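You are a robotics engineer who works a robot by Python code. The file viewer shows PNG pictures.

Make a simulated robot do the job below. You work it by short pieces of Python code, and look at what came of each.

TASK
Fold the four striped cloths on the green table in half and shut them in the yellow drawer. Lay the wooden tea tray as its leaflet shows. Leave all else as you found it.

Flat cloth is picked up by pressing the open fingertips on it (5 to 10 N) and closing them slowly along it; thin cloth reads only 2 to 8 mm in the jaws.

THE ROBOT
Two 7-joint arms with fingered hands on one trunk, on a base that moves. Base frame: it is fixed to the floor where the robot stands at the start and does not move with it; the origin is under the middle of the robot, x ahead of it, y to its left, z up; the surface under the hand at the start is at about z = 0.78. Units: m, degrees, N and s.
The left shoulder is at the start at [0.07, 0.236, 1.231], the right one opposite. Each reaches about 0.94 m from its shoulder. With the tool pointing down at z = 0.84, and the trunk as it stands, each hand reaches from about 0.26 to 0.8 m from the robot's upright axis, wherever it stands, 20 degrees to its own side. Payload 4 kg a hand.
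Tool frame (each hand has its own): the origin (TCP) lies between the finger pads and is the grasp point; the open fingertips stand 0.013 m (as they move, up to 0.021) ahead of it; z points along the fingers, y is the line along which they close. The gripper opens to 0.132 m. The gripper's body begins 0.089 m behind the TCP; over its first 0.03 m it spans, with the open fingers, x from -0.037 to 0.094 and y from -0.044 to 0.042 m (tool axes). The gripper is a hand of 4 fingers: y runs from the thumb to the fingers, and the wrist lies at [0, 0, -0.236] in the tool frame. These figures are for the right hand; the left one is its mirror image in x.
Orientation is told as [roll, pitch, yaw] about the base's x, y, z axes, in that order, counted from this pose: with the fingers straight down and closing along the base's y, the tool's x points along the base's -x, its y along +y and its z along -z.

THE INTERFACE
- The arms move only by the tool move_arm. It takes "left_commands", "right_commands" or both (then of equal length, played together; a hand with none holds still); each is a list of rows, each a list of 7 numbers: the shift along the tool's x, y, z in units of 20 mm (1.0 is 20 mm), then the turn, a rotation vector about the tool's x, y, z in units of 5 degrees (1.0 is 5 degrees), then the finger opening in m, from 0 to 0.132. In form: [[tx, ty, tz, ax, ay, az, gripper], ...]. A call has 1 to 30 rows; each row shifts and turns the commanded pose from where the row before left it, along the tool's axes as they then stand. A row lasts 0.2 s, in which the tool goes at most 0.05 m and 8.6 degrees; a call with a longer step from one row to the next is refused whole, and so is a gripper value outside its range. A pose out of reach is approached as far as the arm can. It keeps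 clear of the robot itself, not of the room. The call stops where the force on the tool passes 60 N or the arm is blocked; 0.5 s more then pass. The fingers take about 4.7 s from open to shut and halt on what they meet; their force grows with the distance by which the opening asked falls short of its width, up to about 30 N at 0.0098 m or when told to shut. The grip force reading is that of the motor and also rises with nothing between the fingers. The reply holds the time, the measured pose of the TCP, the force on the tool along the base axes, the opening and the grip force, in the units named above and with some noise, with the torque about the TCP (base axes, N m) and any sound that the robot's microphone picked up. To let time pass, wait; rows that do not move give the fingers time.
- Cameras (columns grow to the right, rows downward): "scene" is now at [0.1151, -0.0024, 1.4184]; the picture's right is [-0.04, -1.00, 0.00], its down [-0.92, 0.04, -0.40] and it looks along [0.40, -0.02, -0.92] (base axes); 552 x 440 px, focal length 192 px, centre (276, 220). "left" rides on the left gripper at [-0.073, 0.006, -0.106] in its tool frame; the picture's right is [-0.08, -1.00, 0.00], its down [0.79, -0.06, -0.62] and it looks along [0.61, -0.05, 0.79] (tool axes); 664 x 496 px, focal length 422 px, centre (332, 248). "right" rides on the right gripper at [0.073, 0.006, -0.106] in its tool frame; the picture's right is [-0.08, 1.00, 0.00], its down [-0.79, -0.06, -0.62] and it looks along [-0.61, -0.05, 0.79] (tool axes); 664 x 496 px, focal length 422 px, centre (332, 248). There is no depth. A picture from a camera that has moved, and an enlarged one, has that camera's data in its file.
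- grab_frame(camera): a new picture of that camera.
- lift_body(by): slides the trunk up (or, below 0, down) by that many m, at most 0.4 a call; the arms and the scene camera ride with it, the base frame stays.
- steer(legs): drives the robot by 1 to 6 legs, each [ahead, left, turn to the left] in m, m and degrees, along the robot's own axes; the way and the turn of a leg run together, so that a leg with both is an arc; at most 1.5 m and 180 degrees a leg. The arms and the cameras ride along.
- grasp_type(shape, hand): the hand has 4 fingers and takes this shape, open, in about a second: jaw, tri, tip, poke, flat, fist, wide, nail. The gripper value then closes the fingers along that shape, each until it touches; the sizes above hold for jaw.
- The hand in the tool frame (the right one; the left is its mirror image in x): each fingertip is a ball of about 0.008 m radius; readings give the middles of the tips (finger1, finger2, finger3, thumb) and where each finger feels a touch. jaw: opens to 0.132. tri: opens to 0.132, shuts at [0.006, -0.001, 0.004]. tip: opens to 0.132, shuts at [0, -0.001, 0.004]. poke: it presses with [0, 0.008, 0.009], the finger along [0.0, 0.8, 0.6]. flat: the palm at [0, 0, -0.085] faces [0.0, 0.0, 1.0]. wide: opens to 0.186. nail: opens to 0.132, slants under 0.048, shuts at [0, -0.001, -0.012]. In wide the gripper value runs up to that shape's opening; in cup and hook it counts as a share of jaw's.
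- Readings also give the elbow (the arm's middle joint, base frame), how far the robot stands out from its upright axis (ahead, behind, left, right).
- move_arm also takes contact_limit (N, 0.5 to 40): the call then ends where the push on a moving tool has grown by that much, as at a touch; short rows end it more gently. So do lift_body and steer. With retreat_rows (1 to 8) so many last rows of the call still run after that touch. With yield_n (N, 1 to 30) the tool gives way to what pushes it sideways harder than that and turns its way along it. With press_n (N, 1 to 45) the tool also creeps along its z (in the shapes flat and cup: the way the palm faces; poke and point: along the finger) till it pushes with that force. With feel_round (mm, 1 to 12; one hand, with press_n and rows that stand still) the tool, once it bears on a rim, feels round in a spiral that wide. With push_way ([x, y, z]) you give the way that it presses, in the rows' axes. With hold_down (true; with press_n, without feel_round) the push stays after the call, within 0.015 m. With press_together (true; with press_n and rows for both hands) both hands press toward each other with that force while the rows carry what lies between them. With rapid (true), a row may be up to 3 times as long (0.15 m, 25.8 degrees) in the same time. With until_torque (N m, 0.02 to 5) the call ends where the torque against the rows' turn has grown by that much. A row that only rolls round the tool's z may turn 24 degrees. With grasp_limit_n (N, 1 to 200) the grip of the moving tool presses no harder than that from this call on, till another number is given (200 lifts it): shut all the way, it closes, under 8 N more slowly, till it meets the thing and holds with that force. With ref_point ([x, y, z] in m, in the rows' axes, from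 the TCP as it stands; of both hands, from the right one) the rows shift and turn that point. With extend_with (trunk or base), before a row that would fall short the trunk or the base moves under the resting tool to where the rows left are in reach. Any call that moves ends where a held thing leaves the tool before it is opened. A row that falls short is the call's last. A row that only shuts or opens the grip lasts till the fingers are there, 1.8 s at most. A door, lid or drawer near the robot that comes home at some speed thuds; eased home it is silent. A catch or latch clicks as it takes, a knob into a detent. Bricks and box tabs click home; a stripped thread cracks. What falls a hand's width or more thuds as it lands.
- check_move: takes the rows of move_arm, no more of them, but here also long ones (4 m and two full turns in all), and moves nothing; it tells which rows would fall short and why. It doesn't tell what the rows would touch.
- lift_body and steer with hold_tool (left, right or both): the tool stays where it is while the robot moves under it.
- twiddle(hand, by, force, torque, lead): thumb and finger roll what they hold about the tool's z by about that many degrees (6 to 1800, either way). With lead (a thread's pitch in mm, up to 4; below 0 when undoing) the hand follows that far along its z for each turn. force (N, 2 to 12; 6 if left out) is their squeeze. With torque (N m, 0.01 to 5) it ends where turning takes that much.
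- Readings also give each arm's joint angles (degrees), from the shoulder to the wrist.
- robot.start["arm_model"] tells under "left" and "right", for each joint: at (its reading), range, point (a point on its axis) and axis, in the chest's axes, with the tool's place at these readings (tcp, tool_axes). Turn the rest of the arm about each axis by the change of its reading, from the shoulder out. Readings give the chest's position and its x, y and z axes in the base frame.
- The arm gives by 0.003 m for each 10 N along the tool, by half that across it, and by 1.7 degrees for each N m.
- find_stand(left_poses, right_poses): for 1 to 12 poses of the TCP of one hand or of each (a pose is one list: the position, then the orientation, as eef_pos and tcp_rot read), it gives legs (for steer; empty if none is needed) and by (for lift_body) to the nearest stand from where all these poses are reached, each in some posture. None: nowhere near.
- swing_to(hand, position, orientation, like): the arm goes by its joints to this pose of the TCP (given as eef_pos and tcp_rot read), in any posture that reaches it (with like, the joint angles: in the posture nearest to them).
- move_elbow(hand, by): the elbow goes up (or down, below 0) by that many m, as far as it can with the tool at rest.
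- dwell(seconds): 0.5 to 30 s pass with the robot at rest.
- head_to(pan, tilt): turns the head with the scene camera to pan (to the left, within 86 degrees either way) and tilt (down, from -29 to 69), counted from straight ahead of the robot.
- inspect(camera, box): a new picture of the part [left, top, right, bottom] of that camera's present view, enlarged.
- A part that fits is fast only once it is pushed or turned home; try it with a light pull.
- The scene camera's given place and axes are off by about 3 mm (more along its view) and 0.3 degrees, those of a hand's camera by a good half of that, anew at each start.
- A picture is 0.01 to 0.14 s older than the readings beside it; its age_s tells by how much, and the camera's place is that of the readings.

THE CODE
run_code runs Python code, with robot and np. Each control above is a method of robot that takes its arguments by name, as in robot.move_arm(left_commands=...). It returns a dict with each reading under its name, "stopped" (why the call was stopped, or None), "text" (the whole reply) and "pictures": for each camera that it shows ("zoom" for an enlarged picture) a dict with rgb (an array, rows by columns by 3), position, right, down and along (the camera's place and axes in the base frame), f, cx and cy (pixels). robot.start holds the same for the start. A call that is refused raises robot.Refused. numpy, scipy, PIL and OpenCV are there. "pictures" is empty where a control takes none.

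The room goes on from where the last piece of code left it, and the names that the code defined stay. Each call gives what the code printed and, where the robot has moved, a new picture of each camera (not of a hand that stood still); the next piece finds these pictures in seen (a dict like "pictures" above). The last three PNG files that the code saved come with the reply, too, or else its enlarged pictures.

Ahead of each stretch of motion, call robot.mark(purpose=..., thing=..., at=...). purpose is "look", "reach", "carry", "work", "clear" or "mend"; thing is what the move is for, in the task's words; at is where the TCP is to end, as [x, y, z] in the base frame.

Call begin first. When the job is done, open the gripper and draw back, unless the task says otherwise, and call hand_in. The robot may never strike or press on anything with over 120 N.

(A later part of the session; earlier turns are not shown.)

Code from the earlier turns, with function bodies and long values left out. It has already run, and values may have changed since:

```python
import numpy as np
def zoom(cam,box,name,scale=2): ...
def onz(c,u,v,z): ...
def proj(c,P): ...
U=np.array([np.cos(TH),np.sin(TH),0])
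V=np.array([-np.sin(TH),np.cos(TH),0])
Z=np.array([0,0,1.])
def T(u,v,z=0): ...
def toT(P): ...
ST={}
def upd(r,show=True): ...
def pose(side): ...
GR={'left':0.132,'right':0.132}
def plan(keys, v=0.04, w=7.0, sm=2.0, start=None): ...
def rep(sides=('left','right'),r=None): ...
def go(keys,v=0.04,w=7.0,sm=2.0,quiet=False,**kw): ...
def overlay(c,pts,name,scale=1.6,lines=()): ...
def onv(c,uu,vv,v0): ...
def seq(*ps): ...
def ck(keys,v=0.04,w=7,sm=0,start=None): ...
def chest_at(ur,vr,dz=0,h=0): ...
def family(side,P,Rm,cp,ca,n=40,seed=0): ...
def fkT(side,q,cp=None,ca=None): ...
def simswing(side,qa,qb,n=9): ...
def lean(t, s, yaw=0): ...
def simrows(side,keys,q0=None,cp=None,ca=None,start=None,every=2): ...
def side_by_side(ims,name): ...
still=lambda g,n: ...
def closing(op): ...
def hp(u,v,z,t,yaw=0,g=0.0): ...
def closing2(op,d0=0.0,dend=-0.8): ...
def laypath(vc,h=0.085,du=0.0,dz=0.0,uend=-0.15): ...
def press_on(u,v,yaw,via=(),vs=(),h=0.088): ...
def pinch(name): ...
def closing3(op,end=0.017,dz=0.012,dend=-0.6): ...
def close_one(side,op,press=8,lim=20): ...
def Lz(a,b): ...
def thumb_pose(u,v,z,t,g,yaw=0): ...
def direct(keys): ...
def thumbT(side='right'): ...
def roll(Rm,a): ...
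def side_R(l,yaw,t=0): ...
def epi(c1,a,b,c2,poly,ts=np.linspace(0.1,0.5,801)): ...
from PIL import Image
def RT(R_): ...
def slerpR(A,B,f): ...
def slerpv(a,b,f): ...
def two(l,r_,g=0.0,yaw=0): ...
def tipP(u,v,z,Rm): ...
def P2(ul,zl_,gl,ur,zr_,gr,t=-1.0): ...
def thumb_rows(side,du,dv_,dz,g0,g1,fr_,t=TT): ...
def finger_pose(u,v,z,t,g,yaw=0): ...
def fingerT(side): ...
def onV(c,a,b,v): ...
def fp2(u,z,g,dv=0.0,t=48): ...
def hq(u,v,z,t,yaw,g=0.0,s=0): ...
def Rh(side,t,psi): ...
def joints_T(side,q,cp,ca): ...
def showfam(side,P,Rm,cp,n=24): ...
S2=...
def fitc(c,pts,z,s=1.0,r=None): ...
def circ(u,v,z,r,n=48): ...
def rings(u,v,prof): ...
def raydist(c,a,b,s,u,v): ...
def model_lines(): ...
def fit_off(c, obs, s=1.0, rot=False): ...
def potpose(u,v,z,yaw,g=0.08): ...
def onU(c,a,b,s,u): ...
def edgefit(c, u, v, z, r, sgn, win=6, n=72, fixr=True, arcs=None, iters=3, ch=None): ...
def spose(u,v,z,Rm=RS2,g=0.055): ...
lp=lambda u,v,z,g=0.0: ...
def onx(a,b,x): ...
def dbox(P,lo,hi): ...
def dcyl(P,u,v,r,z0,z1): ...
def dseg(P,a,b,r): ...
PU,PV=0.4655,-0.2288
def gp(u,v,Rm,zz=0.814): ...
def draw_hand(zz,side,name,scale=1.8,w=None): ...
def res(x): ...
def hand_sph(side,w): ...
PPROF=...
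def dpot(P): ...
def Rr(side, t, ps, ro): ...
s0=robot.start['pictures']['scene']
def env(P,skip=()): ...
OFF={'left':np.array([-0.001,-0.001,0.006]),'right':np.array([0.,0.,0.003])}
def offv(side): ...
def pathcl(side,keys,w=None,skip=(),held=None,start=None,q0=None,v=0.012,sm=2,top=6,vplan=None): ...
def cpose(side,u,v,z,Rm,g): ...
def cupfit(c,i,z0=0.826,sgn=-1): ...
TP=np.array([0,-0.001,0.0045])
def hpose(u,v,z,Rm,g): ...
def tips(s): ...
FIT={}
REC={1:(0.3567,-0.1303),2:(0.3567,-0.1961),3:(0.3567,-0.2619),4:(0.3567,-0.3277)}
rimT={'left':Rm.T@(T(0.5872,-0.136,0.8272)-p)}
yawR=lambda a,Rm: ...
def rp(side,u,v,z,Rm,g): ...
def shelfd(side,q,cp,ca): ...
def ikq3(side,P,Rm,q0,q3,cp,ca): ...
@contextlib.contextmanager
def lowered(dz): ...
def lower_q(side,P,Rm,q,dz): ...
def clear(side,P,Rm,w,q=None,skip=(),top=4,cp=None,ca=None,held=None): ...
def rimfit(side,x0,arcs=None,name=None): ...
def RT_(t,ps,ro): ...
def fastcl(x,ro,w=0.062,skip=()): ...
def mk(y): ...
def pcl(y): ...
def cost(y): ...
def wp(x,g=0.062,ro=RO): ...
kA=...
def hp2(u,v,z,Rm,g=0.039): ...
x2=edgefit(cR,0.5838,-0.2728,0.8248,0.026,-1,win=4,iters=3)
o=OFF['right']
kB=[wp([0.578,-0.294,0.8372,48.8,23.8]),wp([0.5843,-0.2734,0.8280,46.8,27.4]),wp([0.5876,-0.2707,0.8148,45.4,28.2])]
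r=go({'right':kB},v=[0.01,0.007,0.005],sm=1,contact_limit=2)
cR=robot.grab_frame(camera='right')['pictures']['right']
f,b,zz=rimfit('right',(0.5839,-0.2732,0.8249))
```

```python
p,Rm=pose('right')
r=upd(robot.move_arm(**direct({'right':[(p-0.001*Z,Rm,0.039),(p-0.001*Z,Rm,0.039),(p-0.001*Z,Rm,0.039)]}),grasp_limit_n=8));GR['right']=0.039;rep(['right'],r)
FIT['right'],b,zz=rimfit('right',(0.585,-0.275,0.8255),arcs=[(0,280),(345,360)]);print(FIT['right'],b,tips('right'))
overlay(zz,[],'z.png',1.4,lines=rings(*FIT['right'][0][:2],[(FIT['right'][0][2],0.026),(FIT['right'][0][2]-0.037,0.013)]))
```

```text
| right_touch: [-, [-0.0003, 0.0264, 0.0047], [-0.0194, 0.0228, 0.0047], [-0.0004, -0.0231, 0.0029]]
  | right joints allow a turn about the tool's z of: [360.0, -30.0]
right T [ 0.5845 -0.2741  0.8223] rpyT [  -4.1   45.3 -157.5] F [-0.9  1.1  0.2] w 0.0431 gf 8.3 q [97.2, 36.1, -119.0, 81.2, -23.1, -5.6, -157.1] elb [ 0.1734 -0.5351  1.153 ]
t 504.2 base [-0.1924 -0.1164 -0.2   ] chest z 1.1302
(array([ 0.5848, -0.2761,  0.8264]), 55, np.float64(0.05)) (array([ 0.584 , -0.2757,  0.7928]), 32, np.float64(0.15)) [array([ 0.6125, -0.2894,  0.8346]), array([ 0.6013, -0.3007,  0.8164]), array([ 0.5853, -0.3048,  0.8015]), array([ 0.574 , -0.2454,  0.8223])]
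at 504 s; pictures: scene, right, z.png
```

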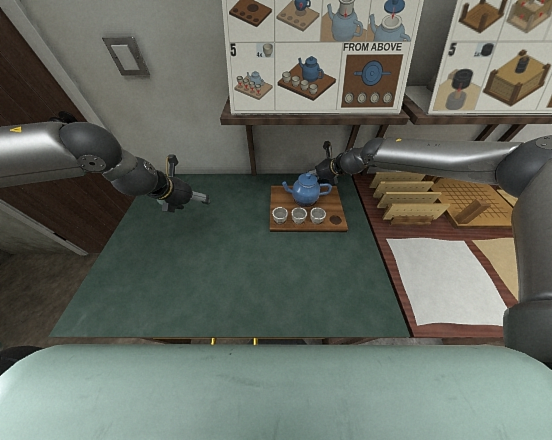

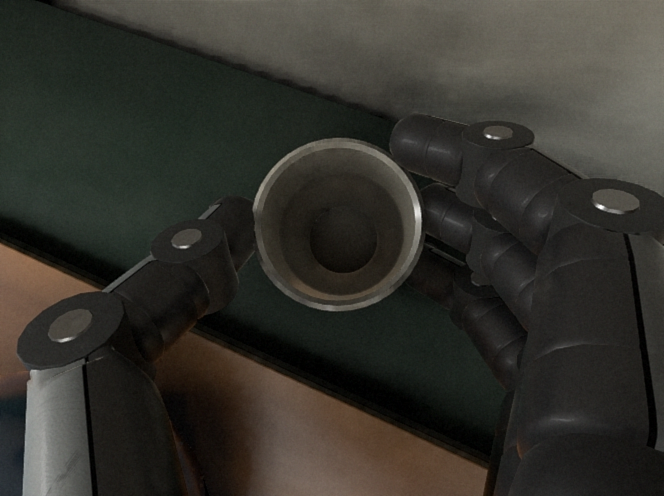

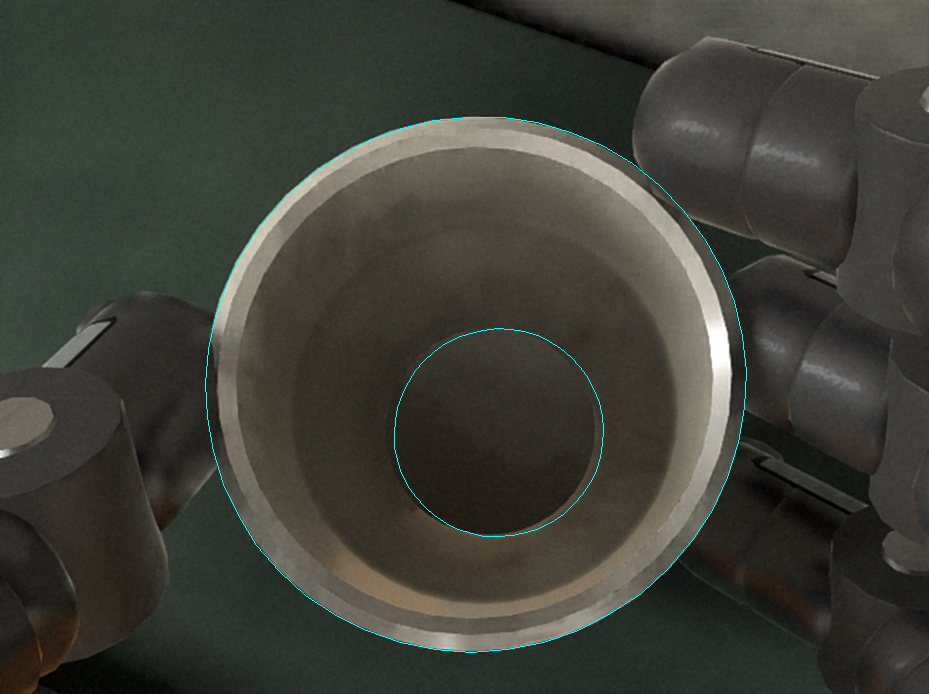

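```python
p,Rm=pose('right');RCb=Rm.copy();rimT['right']=Rm.T@(T(*FIT['right'][0])-p);u,v,z0=FIT['right'][0]
RP4=yawR(5,RCb)
kD=[rp('right',u-0.002,v-0.014,z0+0.005,RCb,0.039),rp('right',0.566,-0.338,z0+0.017,yawR(-4,RCb),0.039),rp('right',0.538,-0.388,z0+0.034,yawR(-9,RCb),0.039),rp('right',0.47,-0.409,z0+0.041,yawR(-9,RCb),0.039),rp('right',0.39,-0.386,z0+0.041,yawR(-4,RCb),0.039),rp('right',0.3555,-0.329,z0+0.033,RP4,0.039)]
held=rimT['right']-RCb.T@Z*0.0073
q=pathcl('right',kD,w=0.05,skip=(2,),held=held,top=8,v=0.006)
q=pathcl('right',[rp('right',0.3555,-0.329,z0+0.011,RP4,0.039)],w=0.06,skip=(2,),start=kD[-1][:2],q0=q,top=3,v=0.003)
cmd,_=plan({'right':kD+[rp('right',0.3555,-0.329,z0+0.009,RP4,0.039)]},0.03,7,0);t=robot.check_move(**cmd)['text'];print(t)
assert 'every row is in reach' in t
robot.mark(purpose="carry",thing="cup",at=[float(x) for x in kD[-1][0]])
r=go({'right':kD},v=[0.006,0.014,0.02,0.025,0.028,0.02],sm=2)
cR=robot.grab_frame(camera='right')['pictures']['right']
p,Rm=pose('right');x0=toT(p+Rm@rimT['right']);print('rim model',x0)
xr,b,zz=rimfit('right',x0,arcs=[(0,290)]);print(xr,b)
n3=edgefit(cR,0.3553,-0.2613,0.837,0.026,-1,win=6,iters=4);print('neighbour',n3)
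zs=zoom('scene',[262,160,362,240],'b.png',1.8)
o=n3[0]-[0.3553,-0.2613,0.8368]+[-0.0012,-0.0004,0.0048];print(o)
overlay(cR,[T(0.3143+o[0],v_+o[1],0.797+o[2]) for v_ in (-0.15,-0.2,-0.25,-0.3,-0.3636)],'a.png',1.6,lines=[circ(u+o[0],v+o[1],0.797+o[2],0.0216) for u,v in REC.values()]+rings(xr[0][0],xr[0][1],[(xr[0][2],0.026),(xr[0][2]-0.037,0.013)]))
```

```text
('shelf', 'forearm(62)') (5, [0.583, -0.285, 0.826])
    ('pot', 'thumb') (6, [0.584, -0.276, 0.823])
    ('handle', 'box') (7, [0.584, -0.276, 0.823])
    ('table', 'tip') (8, [0.584, -0.276, 0.823])
    ('handle', 'palm') (10, [0.58, -0.296, 0.829])
    ('tray', 'CUP') (11, [0.553, -0.359, 0.847])
    ('c3', 'thumb') (11, [0.355, -0.327, 0.855])
    ('wall', 'tip') (14, [0.584, -0.276, 0.823])
   end q [ 109.   71. -124.  128.  -29.  -19. -164.] margin 8
    ('c3', 'thumb') (-1, [0.355, -0.327, 0.839])
    ('tray', 'tip') (2, [0.355, -0.327, 0.834])
    ('table', 'tip') (19, [0.355, -0.327, 0.834])
   end q [ 106.   70. -125.  127.  -25.  -20. -167.] margin 5
every row is in reach
right fingertips at the last pose, as now bent (base frame): [[0.701, -0.238, 0.843], [0.695, -0.253, 0.825], [0.681, -0.263, 0.809], [0.648, -0.212, 0.829]]
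  | right_touch: [-, [-0.0004, 0.0276, 0.0053], [-0.0197, 0.0229, 0.0059], [0.0004, -0.0232, 0.0027]]
  | right joints allow a turn about the tool's z of: [340.0, -10.0]
right T [ 0.3544 -0.329   0.8539] rpyT [  -3.5   45.4 -151.8] F [-0.9  0.8 -0.9] w 0.0422 gf 8.3 q [109.4, 72.0, -124.4, 129.2, -29.2, -19.2, -165.0] elb [ 0.0076 -0.6757  1.1571]
t 508.9 base [-0.1924 -0.1164 -0.2   ] chest z 1.1294
rim model [ 0.3548 -0.3309  0.858 ]
(array([ 0.3551, -0.3312,  0.8581]), 56, np.float64(0.05)) (array([ 0.3551, -0.3303,  0.8209]), 67, np.float64(0.02))
neighbour (array([ 0.3553, -0.2608,  0.8365]), 72, np.float64(0.08))
[-0.0012  0.0001  0.0045]
at 509 s; pictures: scene, right, z.png, b.png, a.png
```

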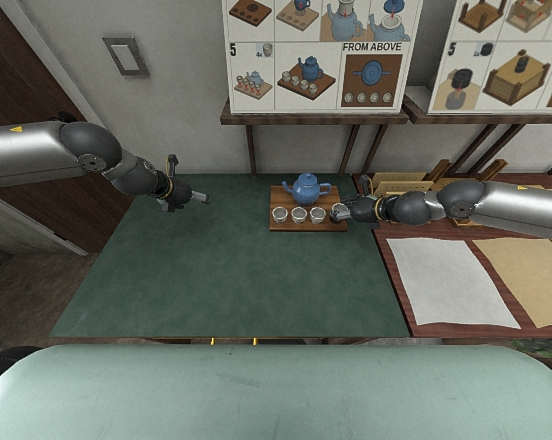

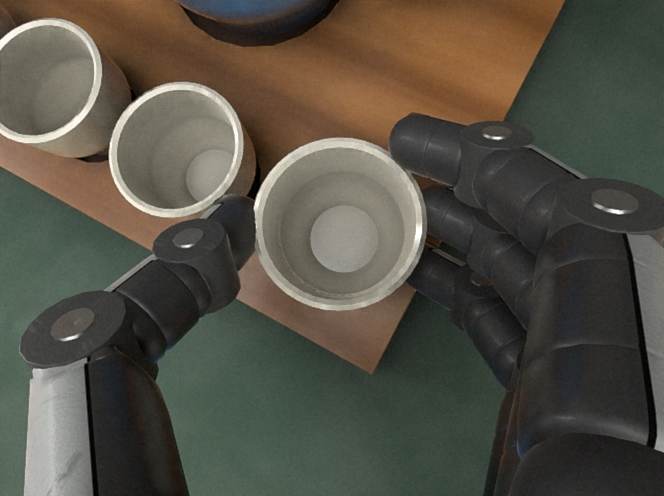

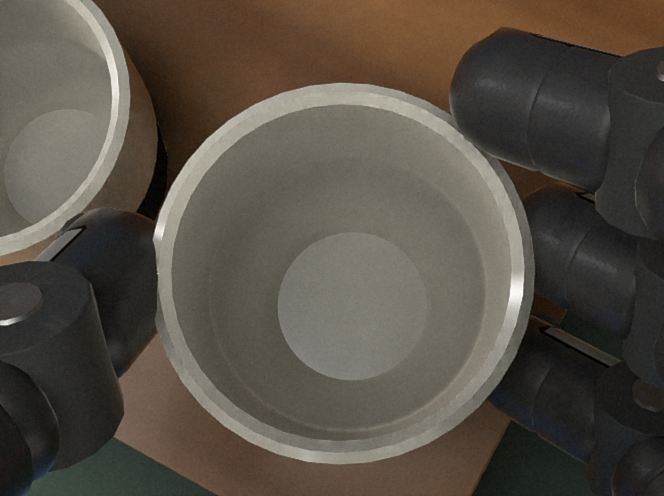

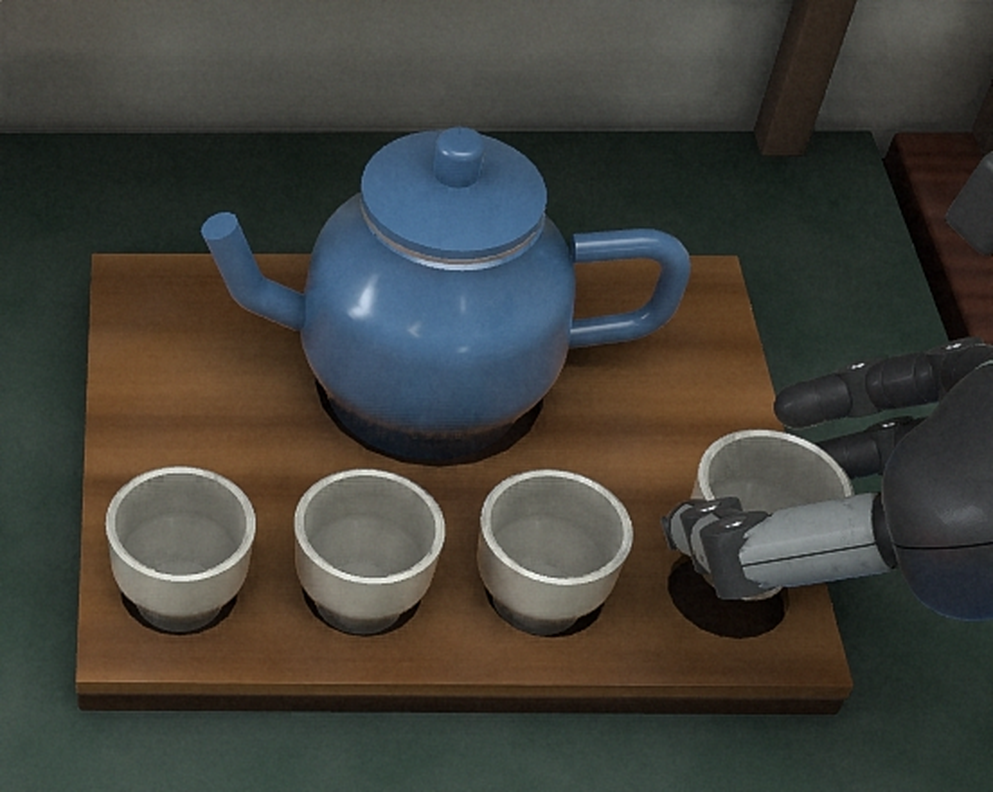

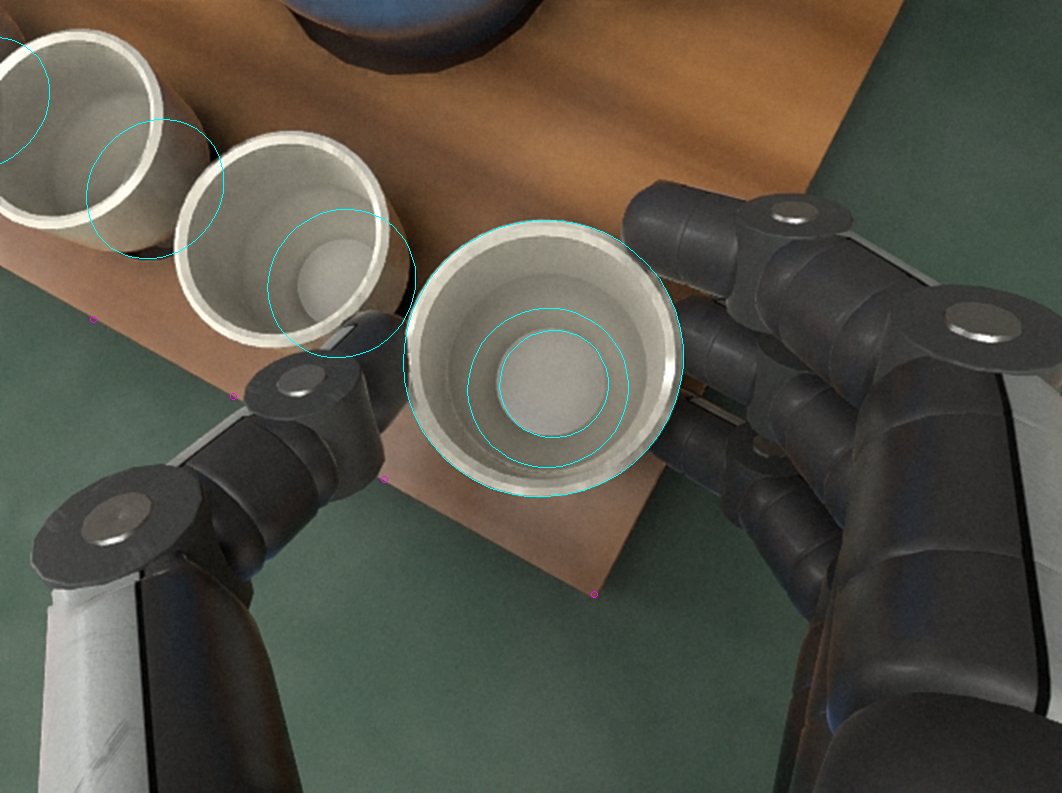

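```python
p,Rm=pose('right');rimT['right']=Rm.T@(T(*xr[0])-p)
d=0.0004*U+0.0014*V
k={'right':[(p+d-0.008*Z,Rm,0.039),(p+d-0.024*Z,Rm,0.039)]}
robot.mark(purpose="carry",thing="cup",at=[float(x) for x in p+d-0.0215*Z])
r=go(k,v=0.0042,sm=0,contact_limit=2)
cR=robot.grab_frame(camera='right')['pictures']['right']
p,Rm=pose('right');x0=toT(p+Rm@rimT['right']);print('rim model',x0)
xr2,b,zz=rimfit('right',x0,arcs=[(0,290)]);print(xr2,b)
print('neighbour',edgefit(cR,*n3[0],0.026,-1,win=5,iters=4),tips('right'))
```

```text
STOPPED: stopped in row 6 (right hand): the force on the tool changed by as much as was asked; the commanded pose now lies on the row's line, as far along as the tool got
  | right_touch: [-, [-0.0001, 0.0264, 0.0054], [-0.019, 0.0227, 0.0046], [-0.0005, -0.0229, 0.0028]]
  | right joints allow a turn about the tool's z of: [340.0, 0.0]
  | stopped in row 6 (right hand): the force on the tool changed by as much as was asked; the commanded pose now lies on the row's line, as far along as the tool got
right T [ 0.3557 -0.3276  0.8334] rpyT [  -3.5   45.4 -151.8] F [-0.7  0.9  0.1] w 0.0418 gf 8.0 q [105.9, 71.0, -125.1, 127.8, -25.4, -20.5, -167.5] elb [ 0.0147 -0.6736  1.15  ]
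t 510.8 base [-0.1924 -0.1164 -0.2   ] chest z 1.1293
rim model [ 0.3564 -0.3298  0.8376]
(array([ 0.3561, -0.3294,  0.8373]), 55, np.float64(0.03)) (array([ 0.3558, -0.3292,  0.8002]), 60, np.float64(0.02))
neighbour (array([ 0.3552, -0.2607,  0.8365]), 72, np.float64(0.07)) [array([ 0.3849, -0.3403,  0.846 ]), array([ 0.3746, -0.3536,  0.8283]), array([ 0.3589, -0.3585,  0.8131]), array([ 0.3424, -0.2991,  0.8319])]
at 511 s; pictures: scene, right, z.png
```

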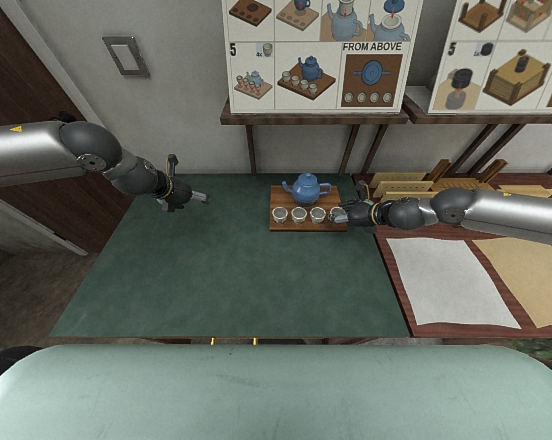

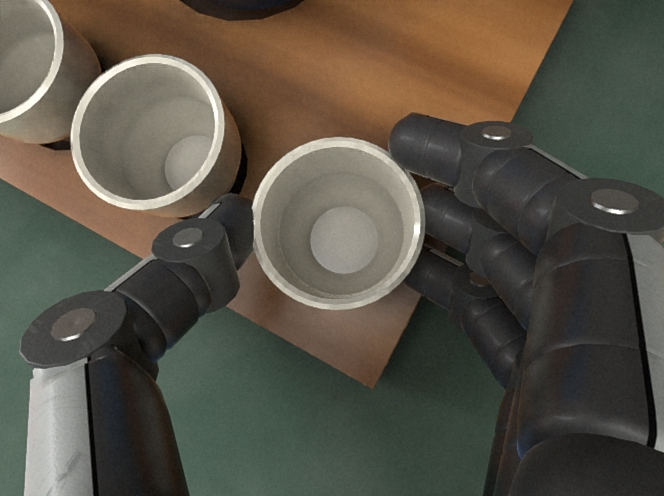

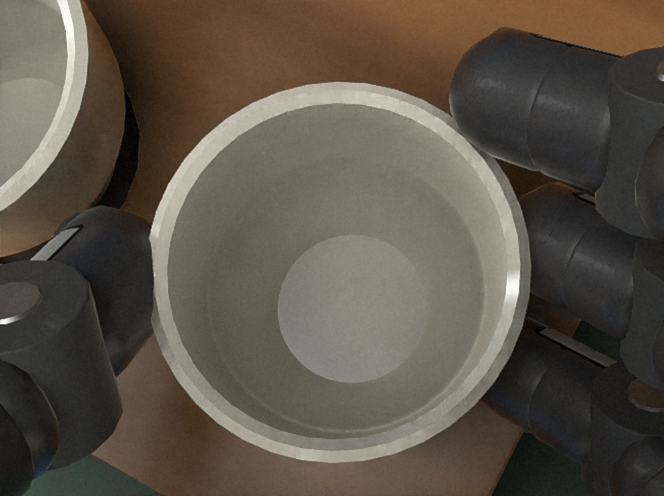

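```python
p,Rm=pose('right');yr=Rm[:,1];zr=Rm[:,2]
p1=p+0.0015*yr
kF=[(p1-0.012*zr+0.014*Z+0.002*yr,Rm,0.057),(p1-0.03*zr+0.035*Z+0.008*yr,slerpR(Rm,Rh('right',28,12),0.2),0.07),(T(0.295,-0.41,0.925),Rh('right',28,12),0.08)]
q=pathcl('right',kF,w=0.06,top=3,start=(p1,Rm),v=0.005)
cmd,_=plan({'right':kF},[0.008,0.016,0.025],7,2);t=robot.check_move(**cmd)['text'];print(t)
assert 'every row is in reach' in t
robot.mark(purpose="clear",thing="cup",at=[float(x) for x in kF[-1][0]])
r=upd(robot.move_arm(right_commands=still(0.057,1)));GR['right']=0.057
rep(['right'],r)
assert ST['right_width']>0.054
r=go({'right':kF},v=[0.008,0.016,0.025],sm=2)
zs=zoom('scene',[262,160,362,240],'a.png',1.8)
zl_=zoom('scene',[225,0,410,120],'b.png',1.8)
```

```text
('c3', 'thumb') (1, [0.356, -0.329, 0.835])
    ('tray', 'tip') (3, [0.356, -0.329, 0.835])
    ('table', 'tip') (20, [0.356, -0.329, 0.835])
   end q [ 129.   71. -118.  134.  -70.   -6. -130.] margin 5
every row is in reach
right fingertips at the last pose, as now bent (base frame): [[0.666, -0.341, 0.932], [0.652, -0.357, 0.92], [0.632, -0.363, 0.909], [0.622, -0.301, 0.921]]
  | right joints allow a turn about the tool's z of: [340.0, 0.0]
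right T [ 0.3557 -0.3277  0.8335] rpyT [  -3.6   45.4 -151.8] F [-0.7  1.1 -0.3] w 0.0561 gf 0.1 q [105.9, 71.0, -125.1, 127.9, -25.4, -20.5, -167.6] elb [ 0.0147 -0.6736  1.15  ]
t 512.1 base [-0.1924 -0.1164 -0.2   ] chest z 1.1293
  | right joints allow a turn about the tool's z of: [300.0, -40.0]
right T [ 0.2949 -0.4104  0.925 ] rpyT [  -0.2   27.9 -168.4] F [-1.   1.3 -0.5] w 0.079 gf 0.0 q [129.0, 71.8, -117.1, 135.4, -71.1, -6.2, -129.3] elb [-0.0088 -0.6751  1.203 ]
t 514.7 base [-0.1924 -0.1164 -0.2   ] chest z 1.1288
at 515 s; pictures: scene, right, a.png, b.png
```

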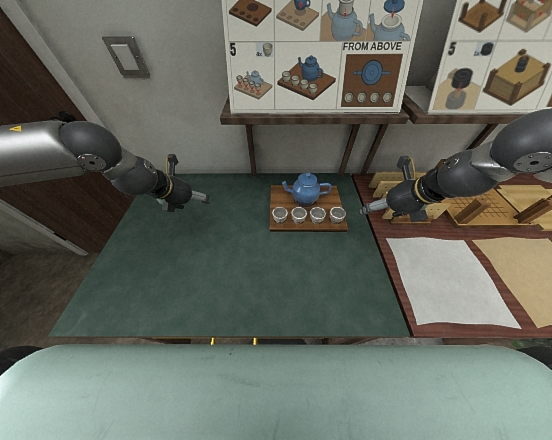

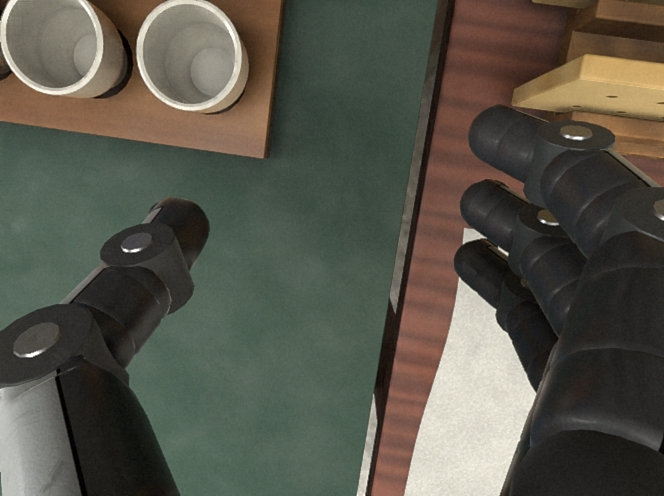

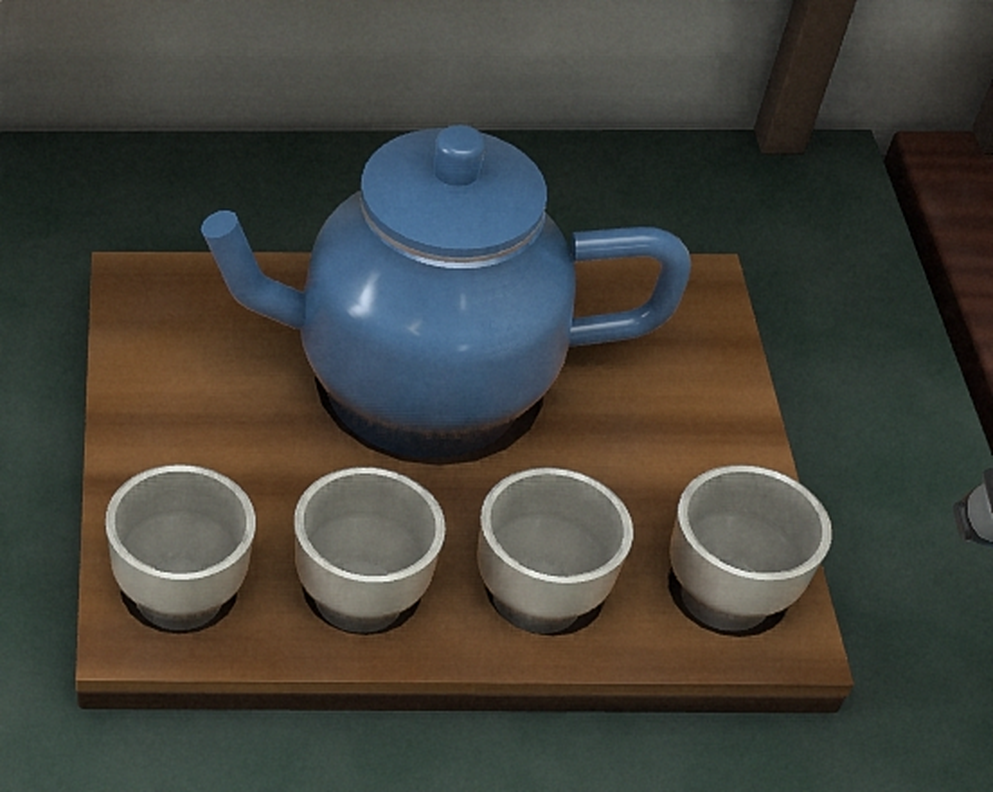

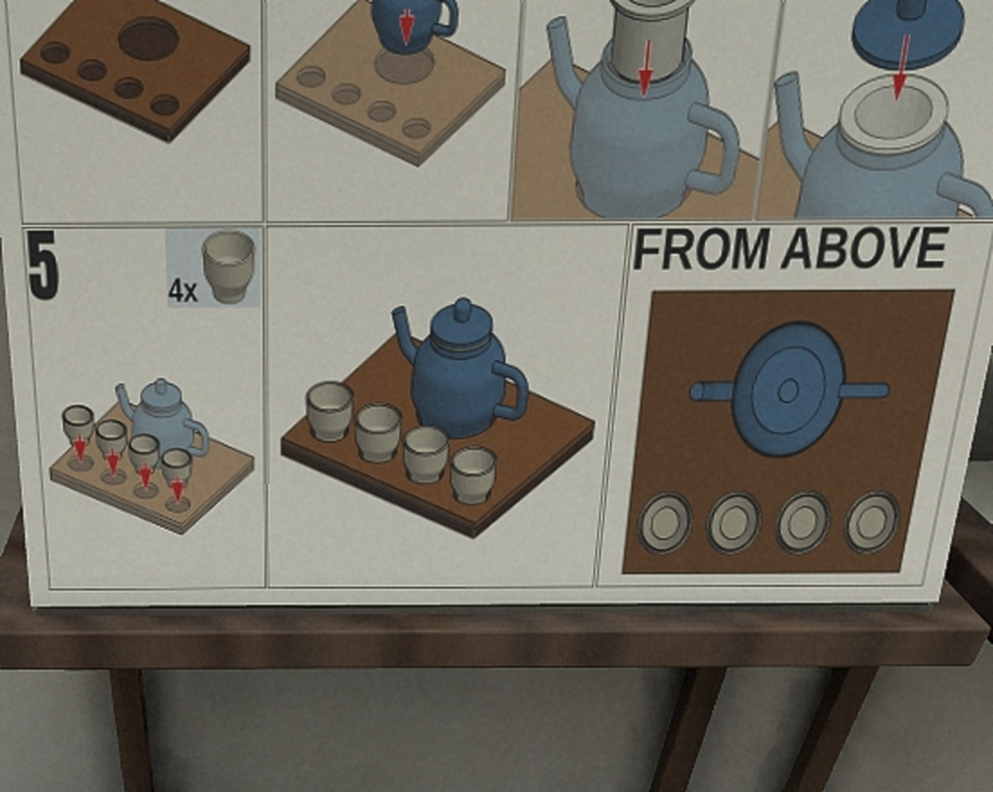

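```python
sN=robot.grab_frame(camera='scene')['pictures']['scene']
import cv2
def top(c,z=0.78):
    us=np.linspace(0.66,-0.06,400);vs=np.linspace(0.5,-1.35,1028)
    P=np.array([[T(u,v,z) for v in vs] for u in us]).reshape(-1,3);px=proj(c,P).reshape(400,1028,2).astype(np.float32)
    return cv2.remap(c['rgb'],px[...,0]-0.5,px[...,1]-0.5,cv2.INTER_CUBIC)
Image.fromarray(np.vstack([top(s0),top(sN)])).save('a.png')
zd=zoom('scene',[190,320,280,360],'b.png',1.5)
print('handle now',toT(onz(sN,212.5,341,0.70)),toT(onz(sN,254,341,0.70)))
Image.fromarray(np.vstack([S2['rgb'][325:355,190:280],sN['rgb'][325:355,190:280]])).resize((900,600),Image.LANCZOS).save('c.png')
for v in (-0.1309,-0.1961,-0.2613,-0.3294): print(edgefit(zs,0.359,v,0.83,0.026,-1,win=5,iters=3))
```

```text
handle now [-0.0026  0.0607  0.7   ] [-0.0024 -0.0558  0.7   ]
(array([ 0.3603, -0.1307,  0.8291]), 72, np.float64(0.12))
(array([ 0.3593, -0.1964,  0.829 ]), 72, np.float64(0.13))
(array([ 0.3583, -0.2611,  0.8299]), 72, np.float64(0.14))
(array([ 0.3598, -0.33  ,  0.8298]), 72, np.float64(0.13))
at 515 s; pictures: a.png, b.png, c.png
```

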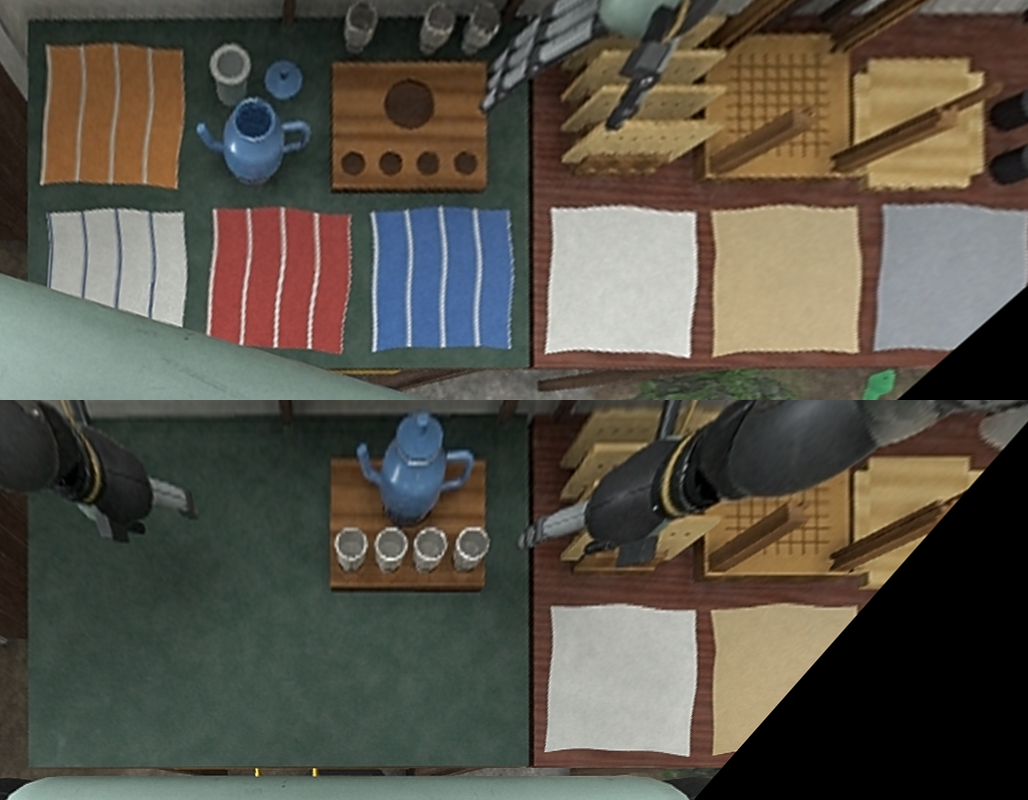

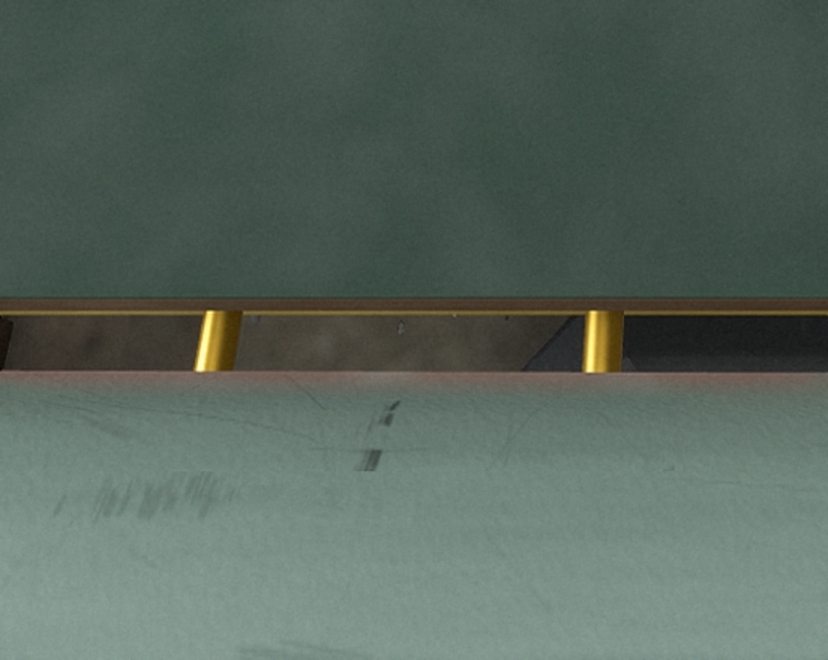

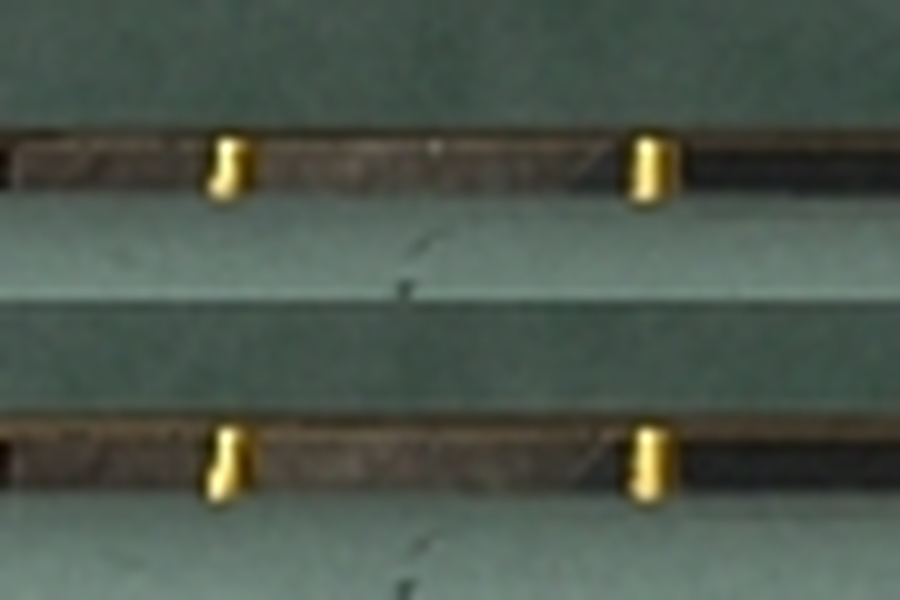

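Request:
hand_in()

```text
Handed in.
```

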